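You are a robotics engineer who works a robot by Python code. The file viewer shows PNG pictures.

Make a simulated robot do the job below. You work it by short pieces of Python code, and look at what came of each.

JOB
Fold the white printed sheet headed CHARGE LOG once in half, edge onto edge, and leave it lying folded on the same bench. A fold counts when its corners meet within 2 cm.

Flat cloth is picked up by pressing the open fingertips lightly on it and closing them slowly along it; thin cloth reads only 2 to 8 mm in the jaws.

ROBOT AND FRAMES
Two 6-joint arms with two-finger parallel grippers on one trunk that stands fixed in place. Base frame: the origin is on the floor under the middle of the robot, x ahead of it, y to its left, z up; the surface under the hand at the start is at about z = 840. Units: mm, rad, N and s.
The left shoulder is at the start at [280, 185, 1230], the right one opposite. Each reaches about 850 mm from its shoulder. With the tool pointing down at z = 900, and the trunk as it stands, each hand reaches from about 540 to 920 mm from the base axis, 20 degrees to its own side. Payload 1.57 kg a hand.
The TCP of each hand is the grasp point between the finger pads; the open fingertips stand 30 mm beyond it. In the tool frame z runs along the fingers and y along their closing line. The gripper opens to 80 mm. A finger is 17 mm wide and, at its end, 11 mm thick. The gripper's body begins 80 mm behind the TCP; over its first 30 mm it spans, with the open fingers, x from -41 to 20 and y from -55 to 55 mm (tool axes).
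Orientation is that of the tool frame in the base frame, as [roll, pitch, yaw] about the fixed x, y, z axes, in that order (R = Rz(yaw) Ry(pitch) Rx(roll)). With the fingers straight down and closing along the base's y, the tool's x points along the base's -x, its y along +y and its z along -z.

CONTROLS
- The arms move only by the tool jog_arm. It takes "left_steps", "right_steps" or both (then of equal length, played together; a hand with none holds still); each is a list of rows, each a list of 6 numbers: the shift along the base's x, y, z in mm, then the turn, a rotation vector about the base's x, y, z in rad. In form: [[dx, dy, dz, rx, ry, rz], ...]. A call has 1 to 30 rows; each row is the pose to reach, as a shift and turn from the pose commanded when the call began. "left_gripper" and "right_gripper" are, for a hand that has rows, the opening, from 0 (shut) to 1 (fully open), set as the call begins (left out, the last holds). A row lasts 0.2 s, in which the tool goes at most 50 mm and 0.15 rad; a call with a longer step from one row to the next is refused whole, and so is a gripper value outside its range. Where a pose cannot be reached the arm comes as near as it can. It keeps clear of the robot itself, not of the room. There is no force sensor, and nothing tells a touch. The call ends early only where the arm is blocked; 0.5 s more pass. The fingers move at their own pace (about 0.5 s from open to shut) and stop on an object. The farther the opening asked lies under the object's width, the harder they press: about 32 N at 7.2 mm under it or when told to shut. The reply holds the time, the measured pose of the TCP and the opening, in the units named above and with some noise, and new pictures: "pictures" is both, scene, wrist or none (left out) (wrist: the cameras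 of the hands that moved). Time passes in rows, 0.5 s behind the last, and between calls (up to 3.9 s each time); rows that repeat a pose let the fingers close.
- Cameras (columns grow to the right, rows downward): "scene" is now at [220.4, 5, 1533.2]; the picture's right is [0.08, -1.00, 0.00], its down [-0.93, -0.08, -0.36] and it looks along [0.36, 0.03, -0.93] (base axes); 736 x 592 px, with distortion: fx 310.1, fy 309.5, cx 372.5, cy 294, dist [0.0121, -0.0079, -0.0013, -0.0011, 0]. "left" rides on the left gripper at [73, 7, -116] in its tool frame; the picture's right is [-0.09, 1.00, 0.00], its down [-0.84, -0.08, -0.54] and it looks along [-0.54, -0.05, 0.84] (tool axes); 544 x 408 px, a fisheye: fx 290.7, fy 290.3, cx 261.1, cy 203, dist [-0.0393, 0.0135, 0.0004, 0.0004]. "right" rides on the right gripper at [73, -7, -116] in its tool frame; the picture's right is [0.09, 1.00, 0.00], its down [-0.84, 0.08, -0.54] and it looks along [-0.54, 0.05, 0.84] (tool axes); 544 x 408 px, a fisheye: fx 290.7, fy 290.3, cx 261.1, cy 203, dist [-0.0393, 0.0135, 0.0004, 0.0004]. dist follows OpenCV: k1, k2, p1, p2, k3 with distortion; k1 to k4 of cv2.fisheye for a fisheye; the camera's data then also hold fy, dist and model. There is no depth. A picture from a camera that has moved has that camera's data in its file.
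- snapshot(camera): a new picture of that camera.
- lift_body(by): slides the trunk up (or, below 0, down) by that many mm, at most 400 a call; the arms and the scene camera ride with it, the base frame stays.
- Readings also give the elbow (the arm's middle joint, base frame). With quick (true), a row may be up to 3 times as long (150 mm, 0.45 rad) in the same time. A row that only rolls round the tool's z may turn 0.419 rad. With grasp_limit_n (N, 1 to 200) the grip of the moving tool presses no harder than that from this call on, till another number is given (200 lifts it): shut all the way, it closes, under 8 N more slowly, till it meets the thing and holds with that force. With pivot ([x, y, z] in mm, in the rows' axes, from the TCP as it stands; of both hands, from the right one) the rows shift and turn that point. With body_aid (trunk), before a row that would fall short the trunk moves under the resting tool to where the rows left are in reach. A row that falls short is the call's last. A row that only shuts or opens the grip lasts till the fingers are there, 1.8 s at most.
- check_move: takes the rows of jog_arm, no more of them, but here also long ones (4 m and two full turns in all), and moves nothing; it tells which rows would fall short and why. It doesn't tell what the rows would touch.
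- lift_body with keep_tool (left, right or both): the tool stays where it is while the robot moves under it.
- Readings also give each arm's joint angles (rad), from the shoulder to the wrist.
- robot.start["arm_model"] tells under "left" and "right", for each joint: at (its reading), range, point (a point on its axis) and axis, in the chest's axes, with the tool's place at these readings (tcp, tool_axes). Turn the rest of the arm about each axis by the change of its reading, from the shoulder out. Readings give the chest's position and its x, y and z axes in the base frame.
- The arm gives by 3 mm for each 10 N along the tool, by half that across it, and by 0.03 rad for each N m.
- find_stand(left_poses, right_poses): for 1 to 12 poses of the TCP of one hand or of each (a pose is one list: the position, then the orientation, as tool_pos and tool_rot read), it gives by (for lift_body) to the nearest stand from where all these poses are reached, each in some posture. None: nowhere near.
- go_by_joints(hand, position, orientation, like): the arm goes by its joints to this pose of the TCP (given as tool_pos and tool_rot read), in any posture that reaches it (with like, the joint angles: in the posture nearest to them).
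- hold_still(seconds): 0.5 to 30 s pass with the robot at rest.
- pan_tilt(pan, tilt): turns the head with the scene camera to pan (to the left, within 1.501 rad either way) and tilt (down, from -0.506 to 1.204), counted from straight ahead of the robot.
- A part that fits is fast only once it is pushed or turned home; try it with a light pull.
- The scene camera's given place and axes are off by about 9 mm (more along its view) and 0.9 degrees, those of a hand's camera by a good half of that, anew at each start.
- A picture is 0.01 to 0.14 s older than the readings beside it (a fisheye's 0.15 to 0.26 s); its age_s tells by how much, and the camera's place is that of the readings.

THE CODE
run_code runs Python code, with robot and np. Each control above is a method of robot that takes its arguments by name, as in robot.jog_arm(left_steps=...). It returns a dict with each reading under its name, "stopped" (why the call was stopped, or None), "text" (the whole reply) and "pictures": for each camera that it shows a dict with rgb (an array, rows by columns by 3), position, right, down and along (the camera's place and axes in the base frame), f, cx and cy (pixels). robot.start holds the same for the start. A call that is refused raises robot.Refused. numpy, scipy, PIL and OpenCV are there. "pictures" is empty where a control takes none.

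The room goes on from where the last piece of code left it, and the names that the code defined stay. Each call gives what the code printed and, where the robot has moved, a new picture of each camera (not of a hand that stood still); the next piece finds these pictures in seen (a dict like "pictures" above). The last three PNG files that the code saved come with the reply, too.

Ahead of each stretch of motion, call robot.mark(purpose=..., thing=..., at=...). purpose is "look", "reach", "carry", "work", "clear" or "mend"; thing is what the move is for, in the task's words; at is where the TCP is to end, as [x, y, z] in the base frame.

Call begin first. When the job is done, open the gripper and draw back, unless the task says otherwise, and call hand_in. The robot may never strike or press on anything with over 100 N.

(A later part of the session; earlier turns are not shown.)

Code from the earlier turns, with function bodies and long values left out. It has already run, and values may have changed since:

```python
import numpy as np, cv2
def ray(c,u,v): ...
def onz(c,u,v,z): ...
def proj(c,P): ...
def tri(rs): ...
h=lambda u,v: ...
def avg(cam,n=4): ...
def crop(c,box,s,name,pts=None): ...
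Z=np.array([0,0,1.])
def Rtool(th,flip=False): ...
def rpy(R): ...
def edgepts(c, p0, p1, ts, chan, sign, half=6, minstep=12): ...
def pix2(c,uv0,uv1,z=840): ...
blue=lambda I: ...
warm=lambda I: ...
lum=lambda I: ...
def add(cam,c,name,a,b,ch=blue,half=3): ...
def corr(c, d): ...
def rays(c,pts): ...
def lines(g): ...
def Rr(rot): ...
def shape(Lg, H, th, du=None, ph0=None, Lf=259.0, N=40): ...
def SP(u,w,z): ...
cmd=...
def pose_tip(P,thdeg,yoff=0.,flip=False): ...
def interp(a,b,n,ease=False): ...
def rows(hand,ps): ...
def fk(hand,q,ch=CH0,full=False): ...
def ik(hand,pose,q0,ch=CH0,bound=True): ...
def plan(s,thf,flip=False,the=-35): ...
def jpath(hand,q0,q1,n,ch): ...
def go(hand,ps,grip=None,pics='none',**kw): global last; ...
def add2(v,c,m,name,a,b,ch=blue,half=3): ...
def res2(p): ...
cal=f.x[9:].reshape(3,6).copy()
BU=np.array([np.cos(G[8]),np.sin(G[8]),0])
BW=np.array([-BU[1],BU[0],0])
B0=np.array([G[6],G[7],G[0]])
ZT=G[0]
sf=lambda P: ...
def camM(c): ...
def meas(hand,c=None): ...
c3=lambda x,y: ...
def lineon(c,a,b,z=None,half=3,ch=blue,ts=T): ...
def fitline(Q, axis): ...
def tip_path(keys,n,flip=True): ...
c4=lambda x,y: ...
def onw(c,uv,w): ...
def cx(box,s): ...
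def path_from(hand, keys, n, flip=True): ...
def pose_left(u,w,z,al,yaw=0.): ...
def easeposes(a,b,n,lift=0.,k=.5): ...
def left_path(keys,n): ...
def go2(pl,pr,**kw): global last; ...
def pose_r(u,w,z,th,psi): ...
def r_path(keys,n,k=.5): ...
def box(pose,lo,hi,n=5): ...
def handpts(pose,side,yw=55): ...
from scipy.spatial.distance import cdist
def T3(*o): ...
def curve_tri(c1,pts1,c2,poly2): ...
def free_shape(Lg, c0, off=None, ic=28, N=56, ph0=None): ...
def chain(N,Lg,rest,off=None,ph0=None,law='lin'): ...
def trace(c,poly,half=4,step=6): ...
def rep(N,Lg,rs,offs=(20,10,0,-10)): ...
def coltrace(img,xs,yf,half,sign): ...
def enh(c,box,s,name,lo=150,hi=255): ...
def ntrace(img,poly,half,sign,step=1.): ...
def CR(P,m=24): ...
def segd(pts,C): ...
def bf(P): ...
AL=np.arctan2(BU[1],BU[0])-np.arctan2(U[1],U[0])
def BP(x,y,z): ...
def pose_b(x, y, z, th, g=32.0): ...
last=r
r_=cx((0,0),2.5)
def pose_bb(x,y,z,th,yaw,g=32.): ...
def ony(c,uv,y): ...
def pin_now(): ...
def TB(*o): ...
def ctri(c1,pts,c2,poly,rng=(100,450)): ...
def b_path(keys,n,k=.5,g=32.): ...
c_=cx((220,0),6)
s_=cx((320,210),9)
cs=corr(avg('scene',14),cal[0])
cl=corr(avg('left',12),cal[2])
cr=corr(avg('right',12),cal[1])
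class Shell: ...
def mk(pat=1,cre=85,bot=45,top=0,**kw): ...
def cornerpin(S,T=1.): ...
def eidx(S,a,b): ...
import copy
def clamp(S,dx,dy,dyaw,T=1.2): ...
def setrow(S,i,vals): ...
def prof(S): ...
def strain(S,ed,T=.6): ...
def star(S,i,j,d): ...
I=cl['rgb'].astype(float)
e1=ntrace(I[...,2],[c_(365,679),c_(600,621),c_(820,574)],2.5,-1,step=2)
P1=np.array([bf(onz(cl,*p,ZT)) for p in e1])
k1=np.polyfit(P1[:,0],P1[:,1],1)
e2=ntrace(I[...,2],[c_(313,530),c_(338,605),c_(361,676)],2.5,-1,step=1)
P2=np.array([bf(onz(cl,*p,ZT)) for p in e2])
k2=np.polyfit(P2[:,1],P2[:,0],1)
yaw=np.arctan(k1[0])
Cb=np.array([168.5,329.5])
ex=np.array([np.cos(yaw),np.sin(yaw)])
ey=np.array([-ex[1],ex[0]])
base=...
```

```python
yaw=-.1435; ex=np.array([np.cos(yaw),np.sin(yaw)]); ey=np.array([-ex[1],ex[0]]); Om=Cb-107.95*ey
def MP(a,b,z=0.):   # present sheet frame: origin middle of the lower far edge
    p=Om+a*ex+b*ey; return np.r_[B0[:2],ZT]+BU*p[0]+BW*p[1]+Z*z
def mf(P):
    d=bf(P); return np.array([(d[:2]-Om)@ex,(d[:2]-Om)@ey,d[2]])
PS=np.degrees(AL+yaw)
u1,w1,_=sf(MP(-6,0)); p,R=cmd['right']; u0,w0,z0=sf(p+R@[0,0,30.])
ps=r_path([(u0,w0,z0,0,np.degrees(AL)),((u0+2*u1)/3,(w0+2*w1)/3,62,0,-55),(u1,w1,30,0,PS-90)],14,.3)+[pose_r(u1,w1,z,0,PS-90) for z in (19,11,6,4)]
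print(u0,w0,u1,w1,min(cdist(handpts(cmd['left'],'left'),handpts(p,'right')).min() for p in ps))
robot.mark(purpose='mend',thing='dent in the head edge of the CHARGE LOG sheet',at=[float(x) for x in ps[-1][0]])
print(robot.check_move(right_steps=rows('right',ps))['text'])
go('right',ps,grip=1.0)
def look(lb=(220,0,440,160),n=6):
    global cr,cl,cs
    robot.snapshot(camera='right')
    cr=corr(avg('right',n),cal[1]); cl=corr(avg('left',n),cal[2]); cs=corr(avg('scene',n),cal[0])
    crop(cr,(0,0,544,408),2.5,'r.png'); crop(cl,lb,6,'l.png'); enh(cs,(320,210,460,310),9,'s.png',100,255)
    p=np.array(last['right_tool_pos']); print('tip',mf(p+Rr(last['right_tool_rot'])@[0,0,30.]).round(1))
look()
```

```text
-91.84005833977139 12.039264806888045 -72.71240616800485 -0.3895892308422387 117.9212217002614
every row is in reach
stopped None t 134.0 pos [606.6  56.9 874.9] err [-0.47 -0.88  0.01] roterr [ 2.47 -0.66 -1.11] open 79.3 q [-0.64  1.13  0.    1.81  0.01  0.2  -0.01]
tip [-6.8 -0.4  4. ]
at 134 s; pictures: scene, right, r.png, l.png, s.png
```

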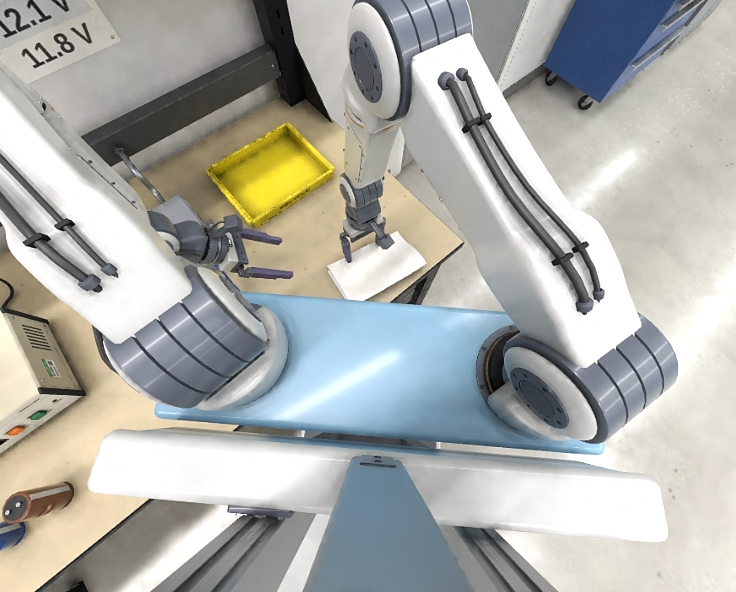

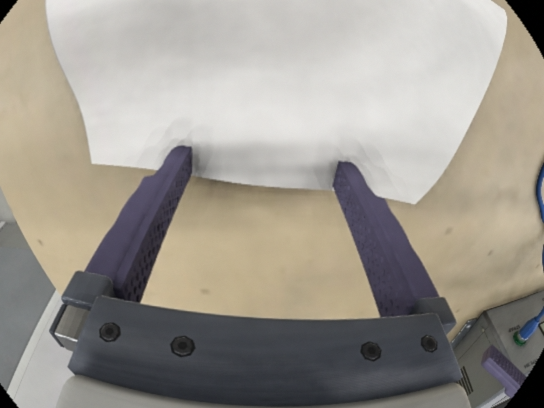

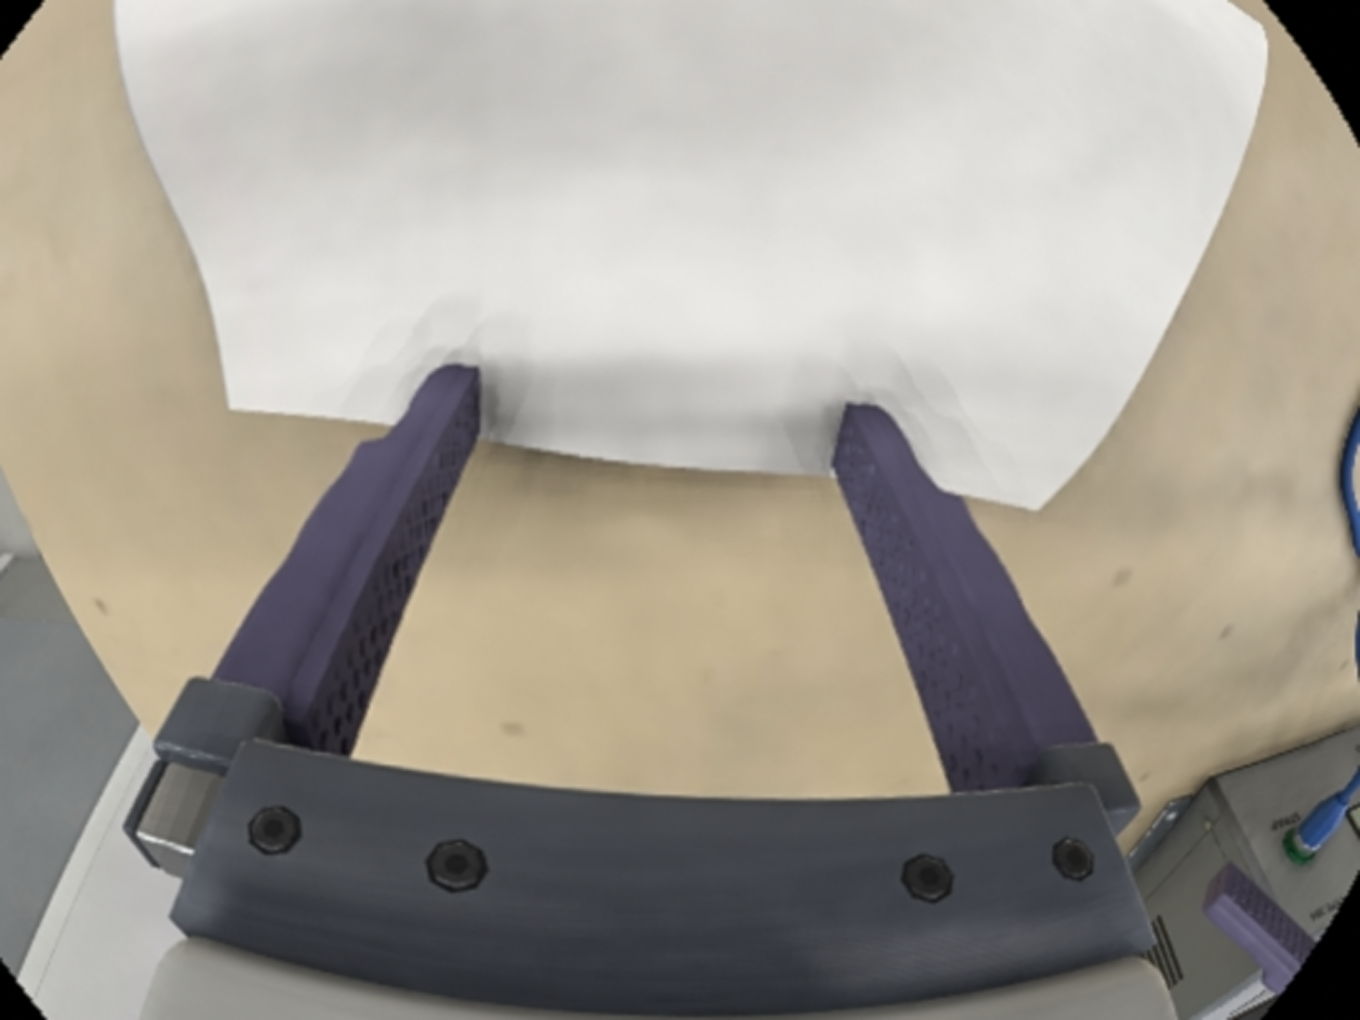

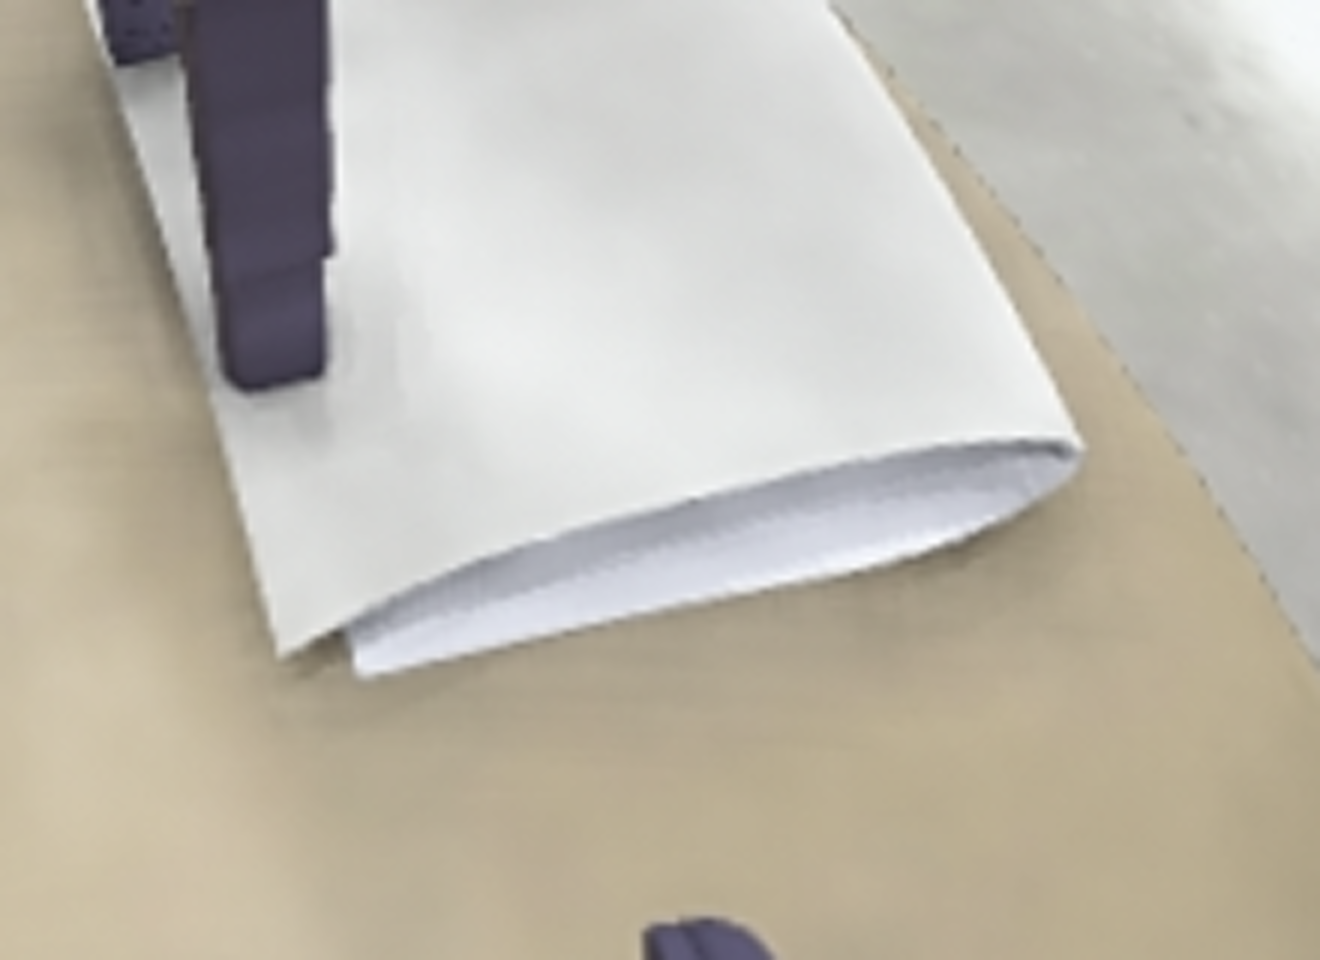

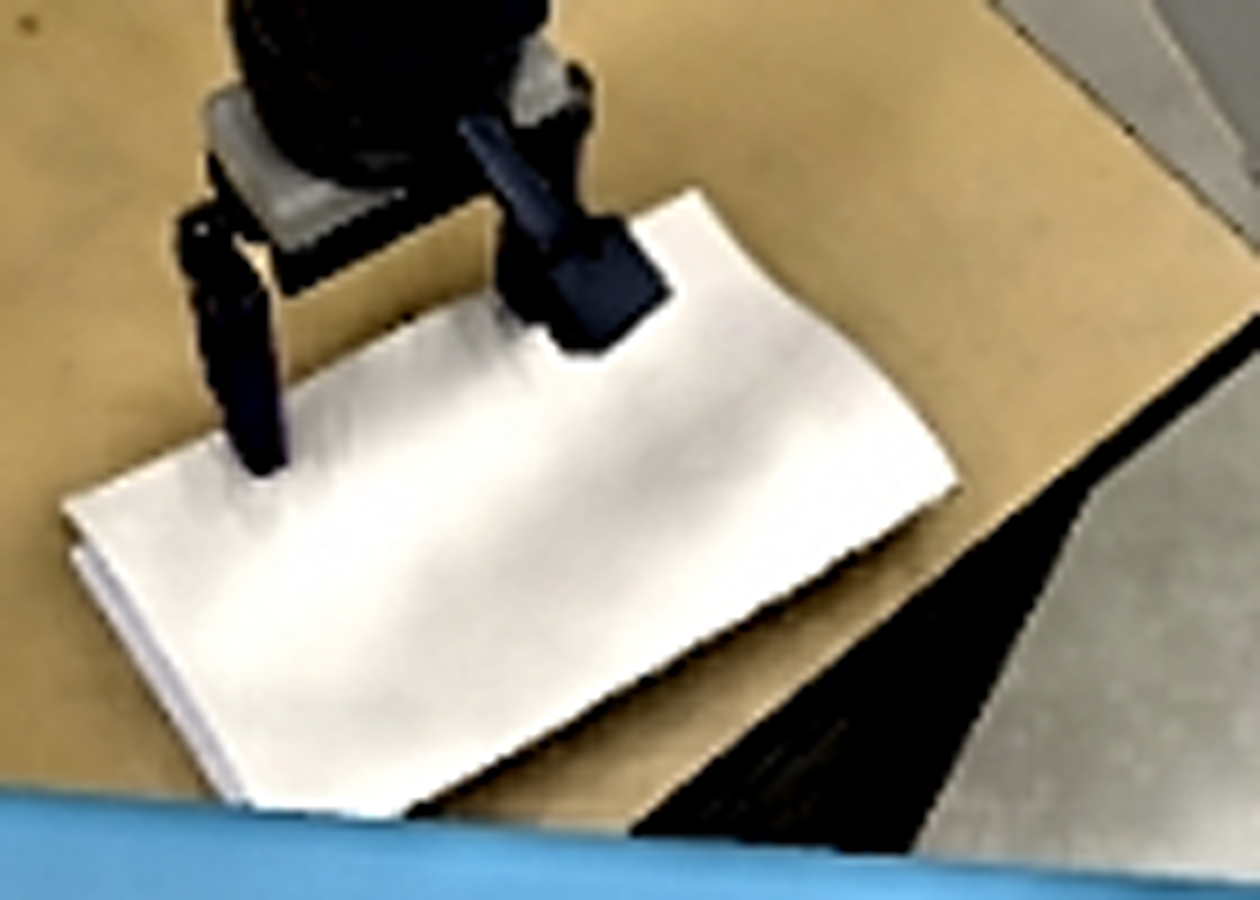

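```python
def TM(*o):
    p,e=tri([ray(c,*uv) for c,uv in o]); return mf(p).round(1),e
def mtri(c1,pts,c2,poly,rng=(100,450)):
    dense=np.vstack([np.linspace(a,b,60) for a,b in zip(poly,poly[1:])]); out=[]
    for p in pts:
        o,d=ray(c1,*p); Pn=o+np.arange(*rng,.25)[:,None]*d; D=cdist(proj(c2,Pn),dense).min(1); k=D.argmin(); out.append(mf(Pn[k]).round(1).tolist())
    return out
print('B',TM((cl,c_(277,660)),(cr,r_(1040,511))),'C',mf(onz(cl,*c_(360,680),ZT)).round(1))
print('A',TM((cr,r_(229,408)),(cs,s_(696,187))),[mf(onz(cr,*r_(229,408),ZT+z)).round(1) for z in (0,5)])
print(mtri(cr,[r_(*p) for p in [(500,442),(580,456),(660,466),(750,473),(830,477),(970,497)]],cl,[c_(*p) for p in [(277,660),(243,520),(205,375),(165,235),(118,90),(83,0)]]))
print('left edge',mtri(cr,[r_(*p) for p in [(1100,445),(1160,345),(1215,235),(1255,120)]],cl,[c_(*p) for p in [(277,660),(350,617),(450,572),(560,537),(700,498),(850,460),(950,441),(1030,438),(1083,452)]]))
print('right edge',mtri(cr,[r_(*p) for p in [(218,340),(200,270),(165,190),(130,110),(116,20)]],cs,[s_(*p) for p in [(696,187),(735,245),(780,290),(850,345),(915,415),(961,485)]]))
```

```text
B (array([ 11.4, 104.3,   3.1]), [1.7, 1.7]) C [  1.1 109.    0. ]
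A (array([   4.1, -113.6,   -6.3]), [0.4, 0.4]) [array([   0.4, -109.3,    0. ]), array([  -2.1, -105.9,    5. ])]
[[6.6, -36.4, -1.7], [7.4, -17.0, 0.6], [7.7, 1.8, 1.8], [8.4, 23.4, 0.3], [9.1, 44.3, -2.6], [11.4, 85.4, -3.4]]
left edge [[-18.9, 103.1, 18.5], [-48.0, 104.3, 25.7], [-75.8, 105.1, 32.0], [-102.5, 107.0, 34.4]]
right edge [[-17.5, -110.7, -2.0], [-37.0, -111.2, 1.5], [-59.3, -109.6, 15.1], [-78.2, -107.4, 28.9], [-96.6, -106.8, 33.9]]
at 134 s; pictures: none, as the robot has not moved
```

```python
ps=[pose_r(u1,w1,z,0,PS-90) for z in (6,9,14,22,34,46,52)]
robot.mark(purpose='clear',thing='folded CHARGE LOG sheet',at=[float(x) for x in ps[-1][0]])
print(robot.check_move(right_steps=rows('right',ps))['text'])
go('right',ps); look()
```

```text
every row is in reach
stopped None t 136.1 pos [606.5  58.5 923.8] err [-0.57  0.72  0.91] roterr [ 3.66 -2.26 -1.11] open 79.3 q [-0.64  0.99  0.    1.88  0.01  0.27 -0.01]
tip [-5.9  1.  52.9]
at 136 s; pictures: scene, right, r.png, l.png, s.png
```

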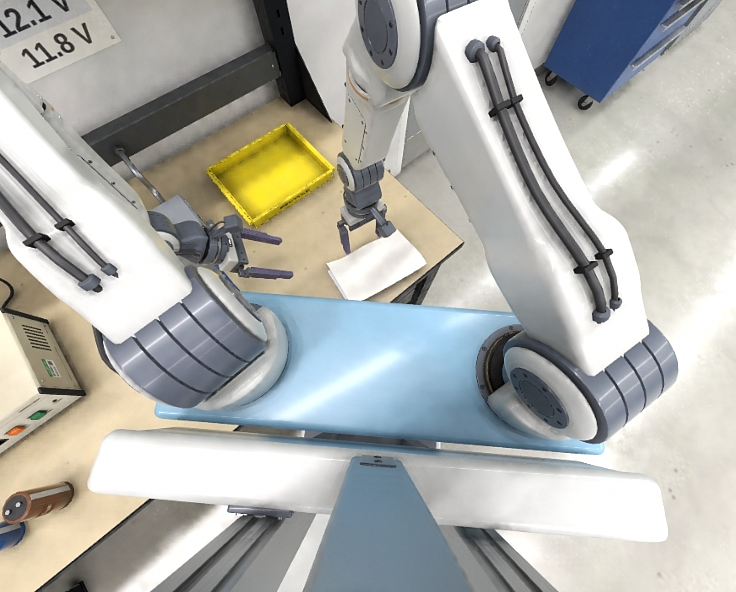

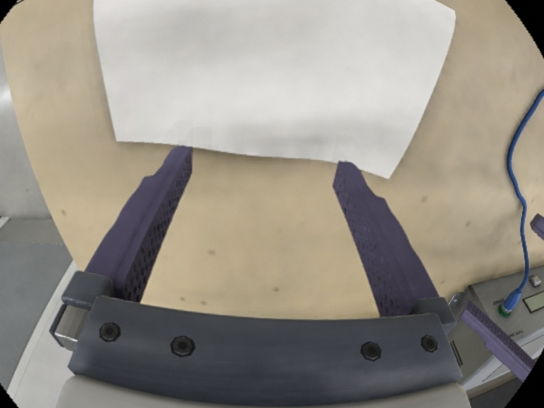

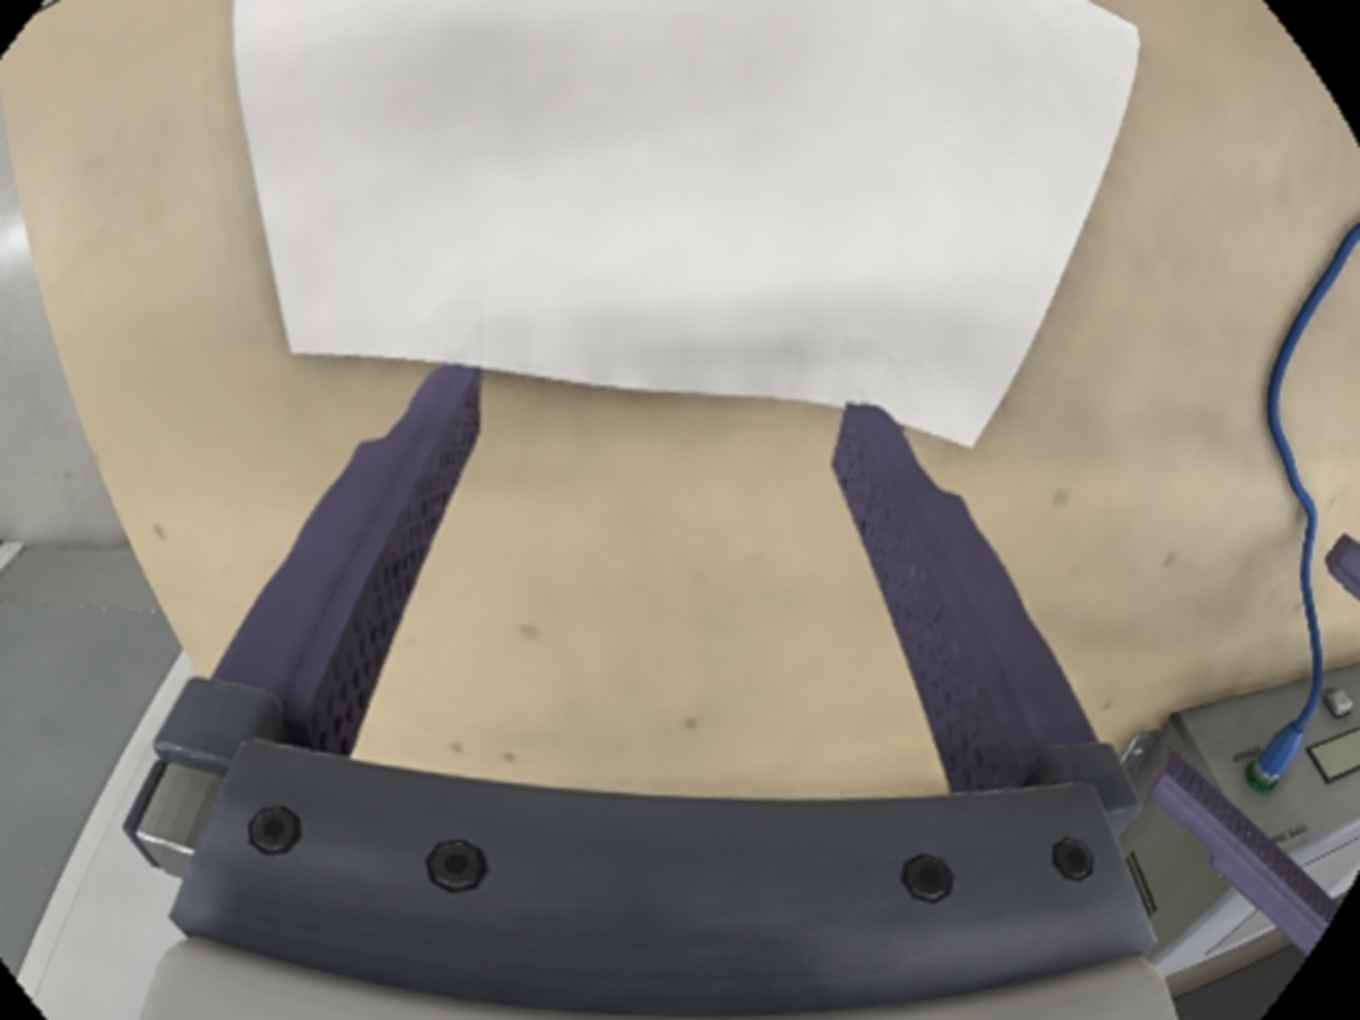

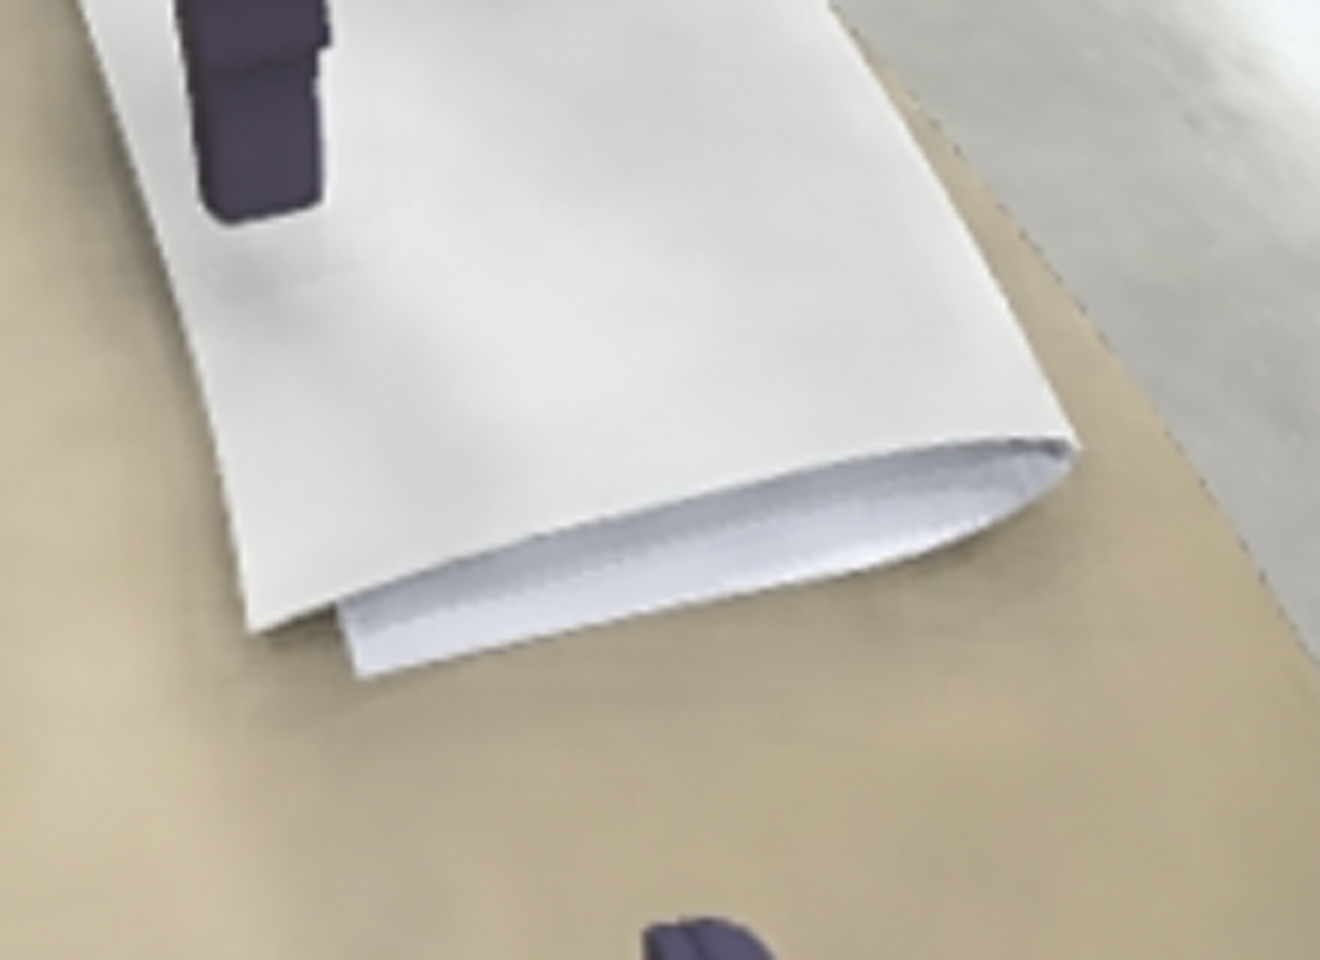

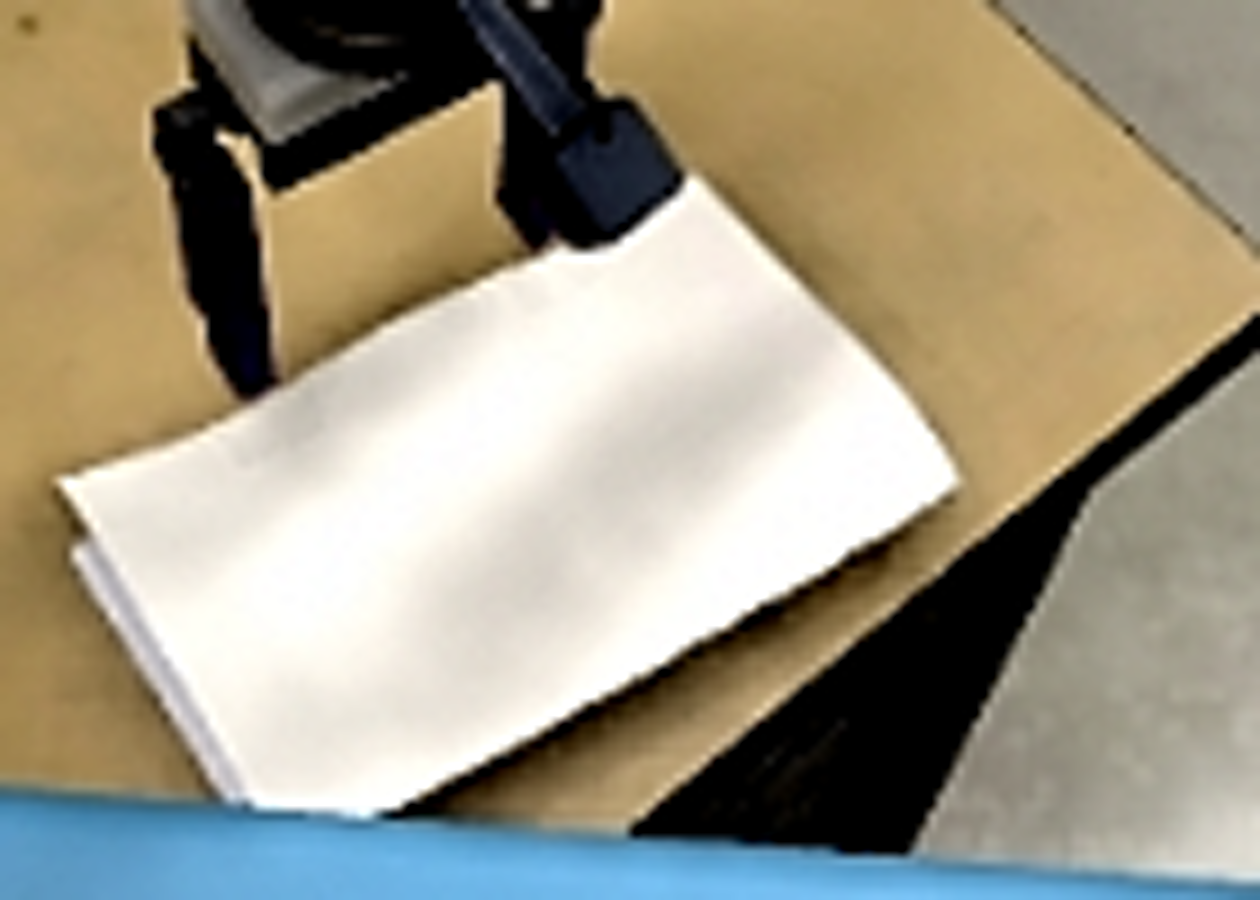

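```python
cs=corr(avg('scene',14),cal[0]); cl=corr(avg('left',12),cal[2]); cr=corr(avg('right',12),cal[1])
F6=dict(cs=cs,cl=cl,cr=cr)
print('B',TM((cl,c_(250,635)),(cr,r_(973,447))),TM((cl,c_(250,635)),(cs,s_(52,482))),'C',mf(onz(cl,*c_(360,680),ZT)).round(1),TM((cl,c_(360,680)),(cs,s_(70,553))))
print('A',TM((cr,r_(291,351)),(cs,s_(694,170))),[mf(onz(cr,*r_(291,351),ZT+z)).round(1) for z in (0,5,10)])
print(mtri(cr,[r_(*p) for p in [(500,371),(580,382),(660,391),(750,396),(830,405),(930,434)]],cl,[c_(*p) for p in [(250,635),(228,500),(203,380),(165,250),(120,120),(78,0)]]))
print('left edge',mtri(cr,[r_(*p) for p in [(1020,350),(1065,255),(1105,160),(1130,85)]],cl,[c_(*p) for p in [(250,635),(340,598),(450,562),(560,531),(700,495),(850,458),(950,441),(1030,437),(1082,452)]]))
print('right edge',mtri(cr,[r_(*p) for p in [(277,280),(260,190),(243,100),(233,20)]],cs,[s_(*p) for p in [(694,170),(780,260),(860,343),(915,412),(961,483)]]))
print('creaseL',TM((cl,c_(1082,452)),(cr,r_(1138,33))))
crop(cl,(250,85,300,125),24,'l.png')
```

```text
B (array([ 15.8, 101.4,   9.4]), [0.4, 0.4]) (array([15.8, 99.7,  6.1]), [0.2, 0.2]) C [  1.1 109.    0. ] (array([  0.2, 105. ,  -8.1]), [0.2, 0.2])
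A (array([  -0.1, -107.8,   14.1]), [0.2, 0.2]) [array([   5.5, -115.3,    0. ]), array([   3.4, -112.6,    5. ]), array([   1.4, -109.9,   10. ])]
[[8.4, -45.5, 2.9], [9.0, -21.6, 5.7], [9.3, 1.5, 7.0], [9.5, 28.0, 4.1], [10.8, 53.6, 1.3], [14.4, 86.9, 6.0]]
left edge [[-22.1, 101.7, 19.1], [-53.7, 103.6, 26.3], [-82.6, 105.2, 32.6], [-104.6, 107.3, 34.8]]
right edge [[-21.4, -111.8, 11.1], [-49.4, -112.2, 17.1], [-75.4, -108.3, 31.8], [-95.1, -102.8, 46.2]]
creaseL (array([-119.3,  109.3,   30.9]), [1.3, 1.3])
at 136 s; pictures: l.png
```

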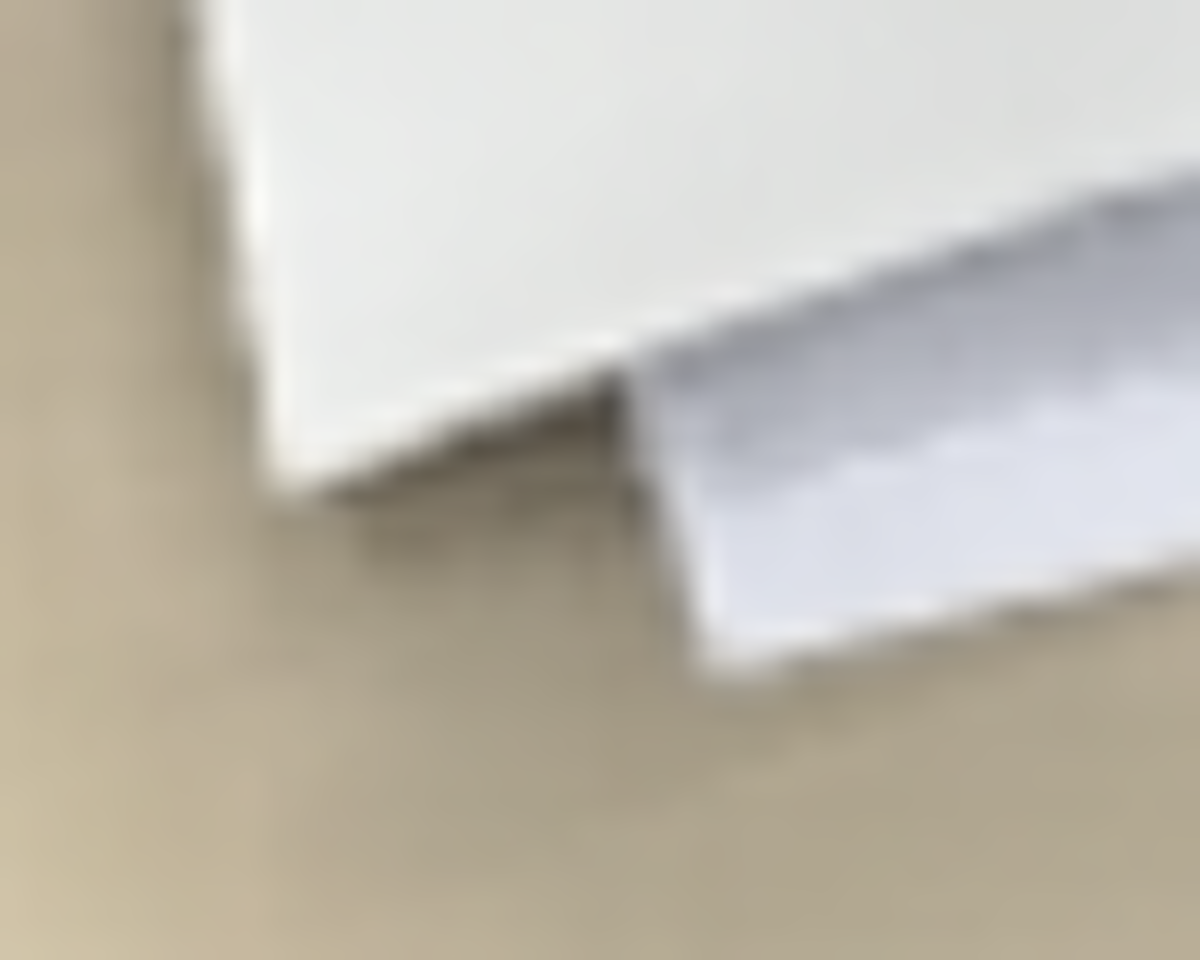

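```python
def mk6(pat,Lg):
    S=mk(pat,cre=80,bot=40,Lg=Lg,ke=2e6); setrow(S,3,[62,58,45,15,10,10] if pat==1 else [55,52,42,25,20,20])
    top=S.row[S.Hn[:,0]]>=6
    S.th0[S.colh(1)&top]=-np.radians(30); S.th0[S.colh(5)&top]=-np.radians(30); S.th0[S.colh(3)&top]=np.radians(25); S.run(1.2); return S
for pat,Lg in [(1,75),(2,75)]:
    base=mk6(pat,Lg); base.show(f'pat{pat} base'); prof(base)
    for r_i in (5,6,7):
        for vals in ([40,30,15,0,0,0],[60,55,45,30,10,0]):
            S=copy.deepcopy(base); setrow(S,r_i,vals); S.run(1.); S.show(f' row{r_i} {vals}')
rep(8,70,{-1:45,0:80},offs=(0,-15,-30,-45,-60))
```

```text
pat1 base gapL [15.  3.  7.] gapR [17.  5.  3.] far z [ 6.  1.  5. 10.  7.  1.  3.] crease z [30. 32. 34. 36. 38. 40. 42.] max 42.0
   turnL [0, 60, 110, 18, -2, -2] turnR [13, 50, 116, 13, 2, 0] v 0.3
   topL z [30. 34. 26. 17.  6.] mid [36. 37. 30. 20. 10.] topR z [42. 37. 26. 15.  3.] span 136.0 134.0
 row5 [40, 30, 15, 0, 0, 0] gapL [6. 4. 7.] gapR [12.  6.  2.] far z [ 7.  1.  5. 11.  8.  1.  2.] crease z [28. 29. 30. 32. 33. 35. 36.] max 41.0
   turnL [-1, 54, 102, 39, -5, -2] turnR [8, 48, 116, 17, 3, 1] v 0.3
 row5 [60, 55, 45, 30, 10, 0] gapL [-6.  5.  8.] gapR [5. 8. 2.] far z [ 8.  1.  5. 11.  8.  1.  1.] crease z [24. 24. 25. 25. 25. 26. 27.] max 47.0
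   turnL [-1, 45, 94, 60, -6, -2] turnR [2, 42, 116, 30, 4, 1] v 0.2
 row6 [40, 30, 15, 0, 0, 0] gapL [7. 4. 6.] gapR [14.  6.  2.] far z [ 6.  1.  4. 10.  7.  1.  1.] crease z [29. 31. 32. 34. 35. 37. 39.] max 40.0
   turnL [0, 57, 106, 13, 26, -6] turnR [11, 48, 114, 16, 4, 1] v 0.5
 row6 [60, 55, 45, 30, 10, 0] gapL [-5.  5.  7.] gapR [6. 7. 1.] far z [7. 1. 3. 8. 7. 1. 1.] crease z [27. 27. 28. 29. 30. 32. 33.] max 49.0
   turnL [-1, 51, 102, 11, 48, -7] turnR [6, 45, 112, 15, 21, 3] v 0.3
 row7 [40, 30, 15, 0, 0, 0] gapL [9. 4. 2.] gapR [16.  5.  3.] far z [2. 1. 3. 8. 6. 1. 3.] crease z [30. 32. 34. 36. 38. 39. 41.] max 41.0
   turnL [0, 59, 107, 16, 1, 24] turnR [13, 50, 114, 14, 3, 1] v 0.6
 row7 [60, 55, 45, 30, 10, 0] gapL [3. 4. 4.] gapR [14.  6.  2.] far z [4. 1. 2. 6. 6. 1. 1.] crease z [29. 31. 32. 34. 36. 37. 39.] max 39.0
   turnL [0, 58, 106, 15, 0, 44] turnR [11, 49, 115, 16, 2, 1] v 0.5
pat2 base gapL [18. -7.  5.] gapR [ 9. -5.  6.] far z [ 5.  1.  7. 12.  7.  1.  6.] crease z [32. 32. 31. 30. 29. 29. 28.] max 35.0
   turnL [0, 68, 109, 14, 0, -1] turnR [1, 47, 118, 17, 1, 0] v 0.2
   topL z [32. 34. 26. 15.  5.] mid [30. 34. 29. 21. 12.] topR z [28. 32. 26. 16.  6.] span 136.0 136.0
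 row5 [40, 30, 15, 0, 0, 0] gapL [10. -4.  6.] gapR [ 7. -2.  5.] far z [ 6.  1.  6. 11.  7.  1.  5.] crease z [31. 30. 29. 28. 27. 27. 26.] max 42.0
   turnL [0, 61, 102, 38, 0, -1] turnR [0, 44, 117, 19, 1, 0] v 0.1
 row5 [60, 55, 45, 30, 10, 0] gapL [ 0. -1.  7.] gapR [3. 1. 6.] far z [7. 1. 5. 9. 6. 1. 6.] crease z [28. 27. 26. 25. 25. 24. 23.] max 47.0
   turnL [0, 53, 96, 57, -3, -1] turnR [0, 40, 114, 27, 1, 0] v 0.4
 row6 [40, 30, 15, 0, 0, 0] gapL [13. -5.  5.] gapR [ 7. -4.  5.] far z [ 5.  1.  6. 10.  6.  1.  5.] crease z [32. 31. 30. 29. 29. 28. 27.] max 37.0
   turnL [0, 66, 106, 8, 29, -3] turnR [0, 45, 117, 19, 2, 0] v 0.3
 row6 [60, 55, 45, 30, 10, 0] gapL [ 0. -2.  6.] gapR [ 1. -1.  1.] far z [6. 1. 4. 6. 4. 1. 1.] crease z [30. 29. 29. 28. 27. 26. 25.] max 49.0
   turnL [0, 60, 102, 6, 51, -3] turnR [0, 43, 114, 19, 21, 5] v 0.4
 row7 [40, 30, 15, 0, 0, 0] gapL [18. -7.  5.] gapR [ 8. -5.  6.] far z [ 5.  1.  5. 11.  7.  1.  6.] crease z [32. 32. 31. 30. 29. 28. 28.] max 35.0
   turnL [0, 68, 109, 13, 0, 8] turnR [1, 47, 118, 17, 1, 0] v 0.1
 row7 [60, 55, 45, 30, 10, 0] gapL [19. -7.  6.] gapR [ 9. -5.  6.] far z [ 6.  1.  3. 10.  5.  1.  6.] crease z [32. 32. 31. 30. 30. 29. 28.] max 34.0
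   turnL [0, 69, 110, 12, -1, 9] turnR [1, 47, 118, 16, 0, 0] v 0.4
N8 Lg70 {-1: 45, 0: 80}: off 18 zend 1 crease (-117,32) top 32 N 29 [  1.  69. 113.  14.   2.] | 0: H113 N47 z1 | -15: H153 N57 z1 | -30: H174 N65 z1 | -45: H192 N74 z1 | -60: H209 N85 z1
at 136 s; pictures: none, as the robot has not moved
```

```python
def pose_m(a,b,z,th=0.,psi=0.):
    u,w,_=sf(MP(a,b)); return pose_r(u,w,z,th,PS+psi)
def m_path(keys,n,k=.3):
    return r_path([tuple(sf(MP(a,b))[:2])+(z,th,PS+psi) for a,b,z,th,psi in keys],n,k)
ps=m_path([(-6,0,52,0,-90),(-18,60,52,-1,-30),(-25,82,36,-1.5,0)],13)+[pose_m(a,82,z,-1.5) for a,z in [(-25.5,27),(-28,18),(-30,10),(-31,5.5),(-31,2.8)]]
print(min(cdist(handpts(cmd['left'],'left'),handpts(p,'right')).min() for p in ps))
robot.mark(purpose='mend',thing='raised left corner of the CHARGE LOG sheet',at=[float(x) for x in ps[-1][0]])
print(robot.check_move(right_steps=rows('right',ps))['text'])
go('right',ps,grip=0.8); look()
```

```text
53.258688539624316
every row is in reach
stopped None t 140.1 pos [538.2 109.6 872.9] err [-0.53  0.4  -0.78] roterr [ 2.83  2.63 -0.92] open 63.7 q [-0.85  1.12  0.    1.85  0.04  0.2  -1.4 ]
tip [-31.2  82.8   2. ]
at 141 s; pictures: scene, right, r.png, l.png, s.png
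```

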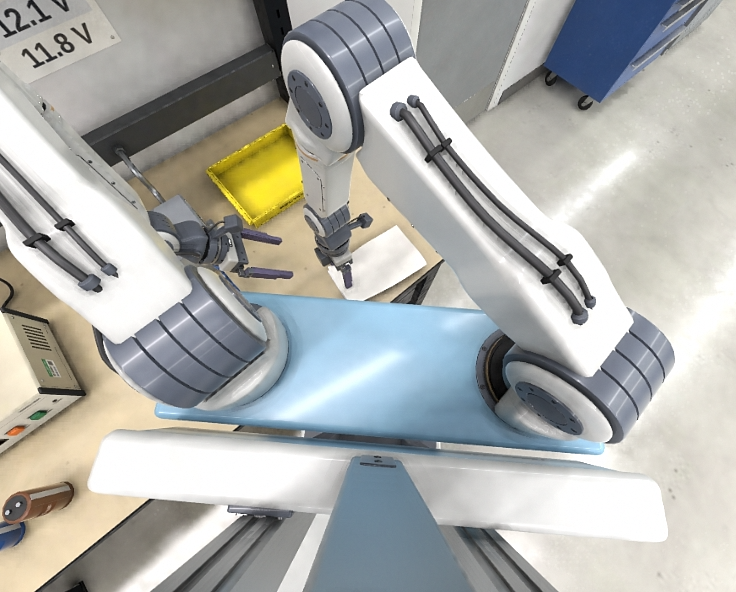

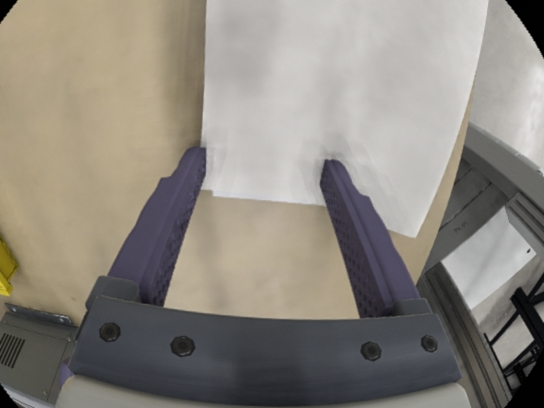

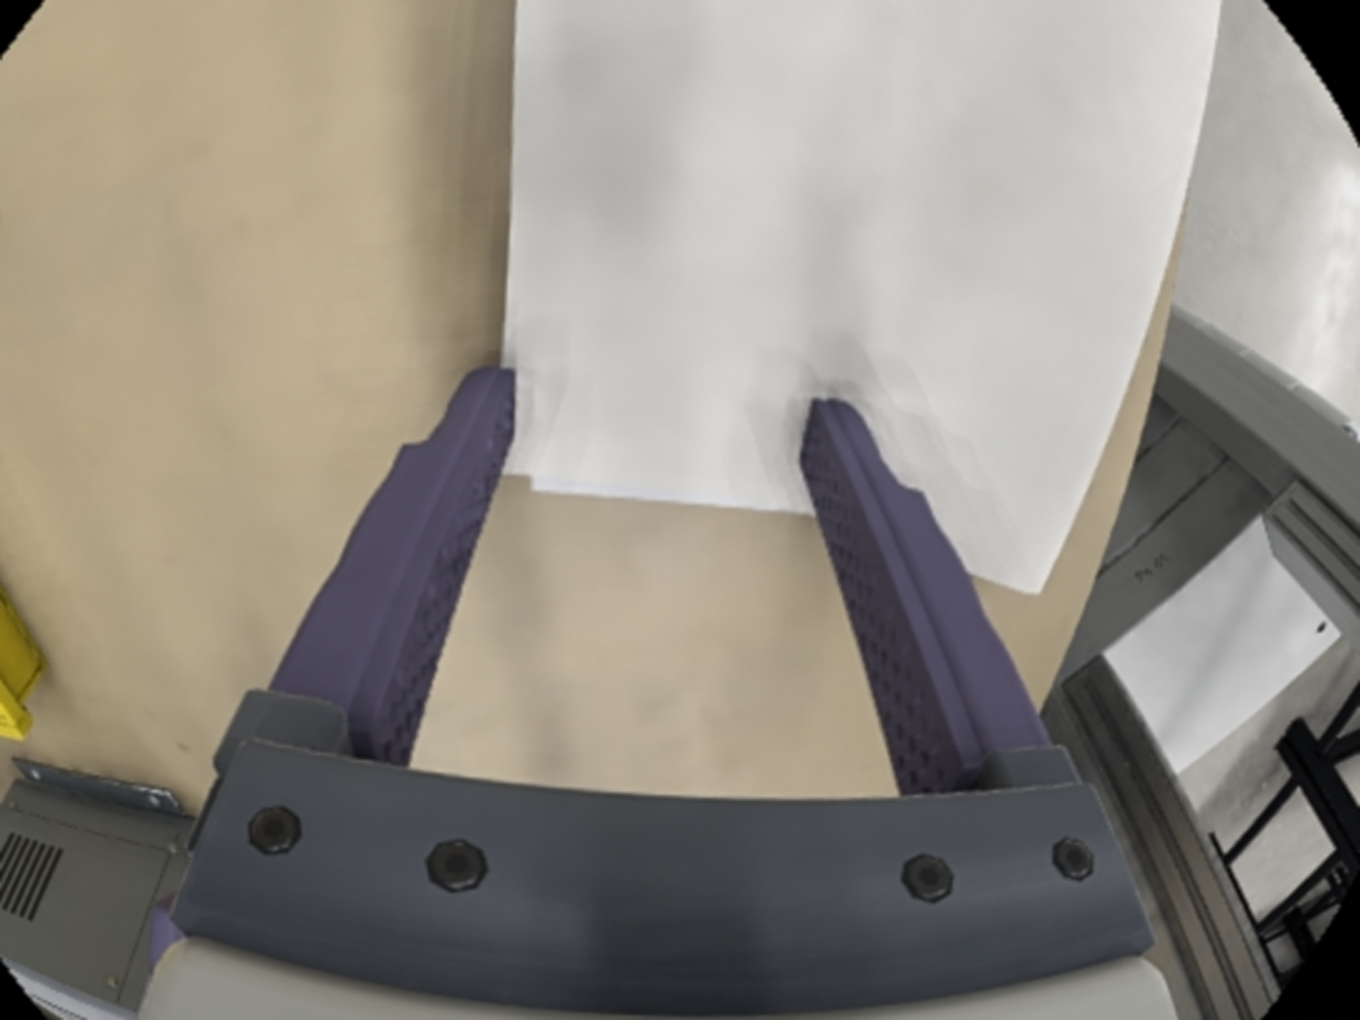

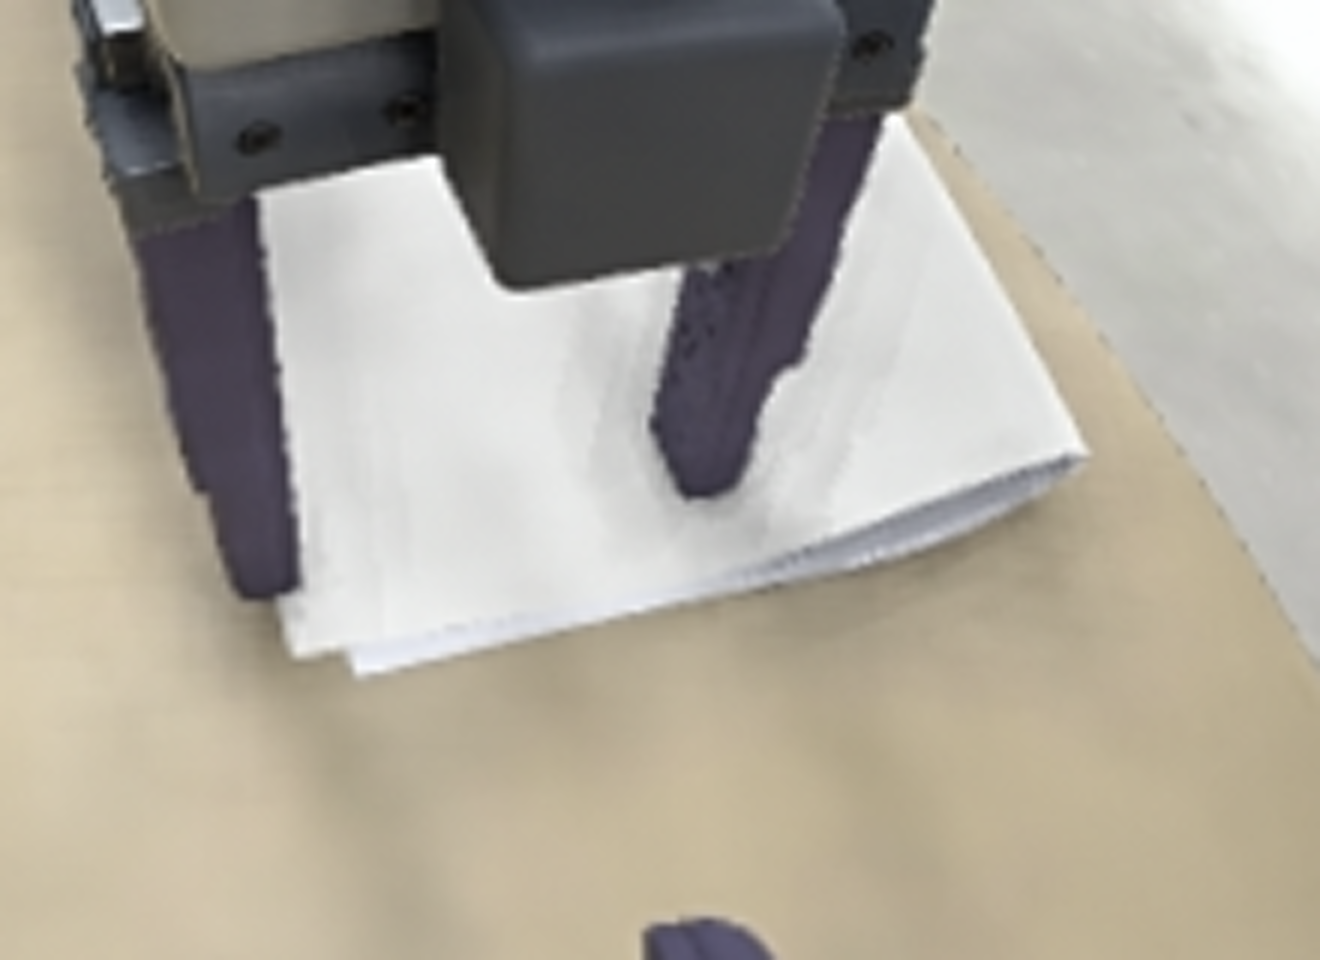

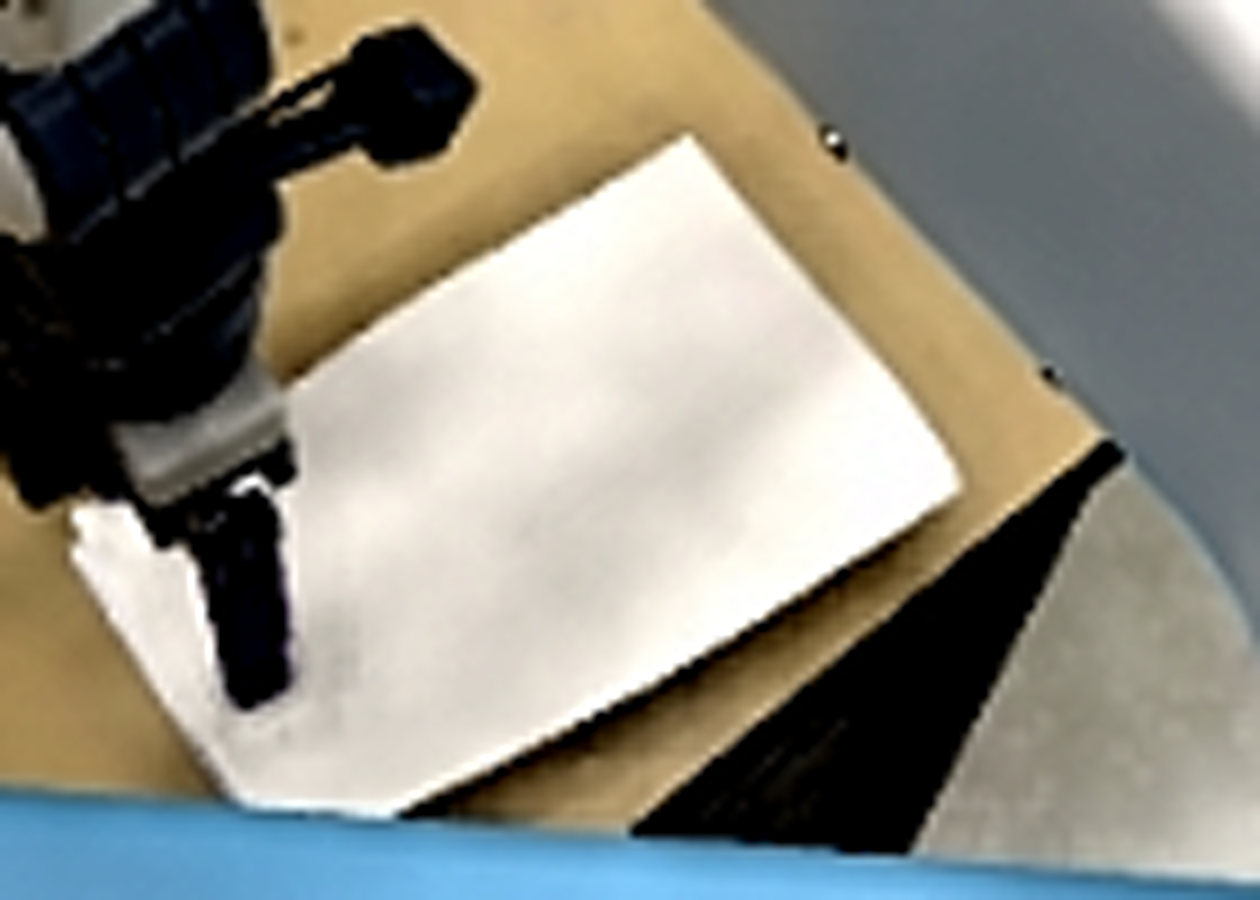

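```python
ps=[pose_m(a,82,2.8,-1.5) for a in (-35,-38.5,-39)]
robot.mark(purpose='mend',thing='raised left corner of the CHARGE LOG sheet',at=[float(x) for x in ps[-1][0]])
print(robot.check_move(right_steps=rows('right',ps))['text'])
go('right',ps,grip=0.6); look()
```

```text
every row is in reach
stopped None t 141.7 pos [531.9 103.6 874.3] err [-0.4  -0.83  0.62] roterr [ 1.61 -0.77 -0.92] open 48.0 q [-0.85  1.11  0.    1.88  0.04  0.17 -1.4 ]
tip [-39.8  81.6   3.4]
at 142 s; pictures: scene, right, r.png, l.png, s.png
```

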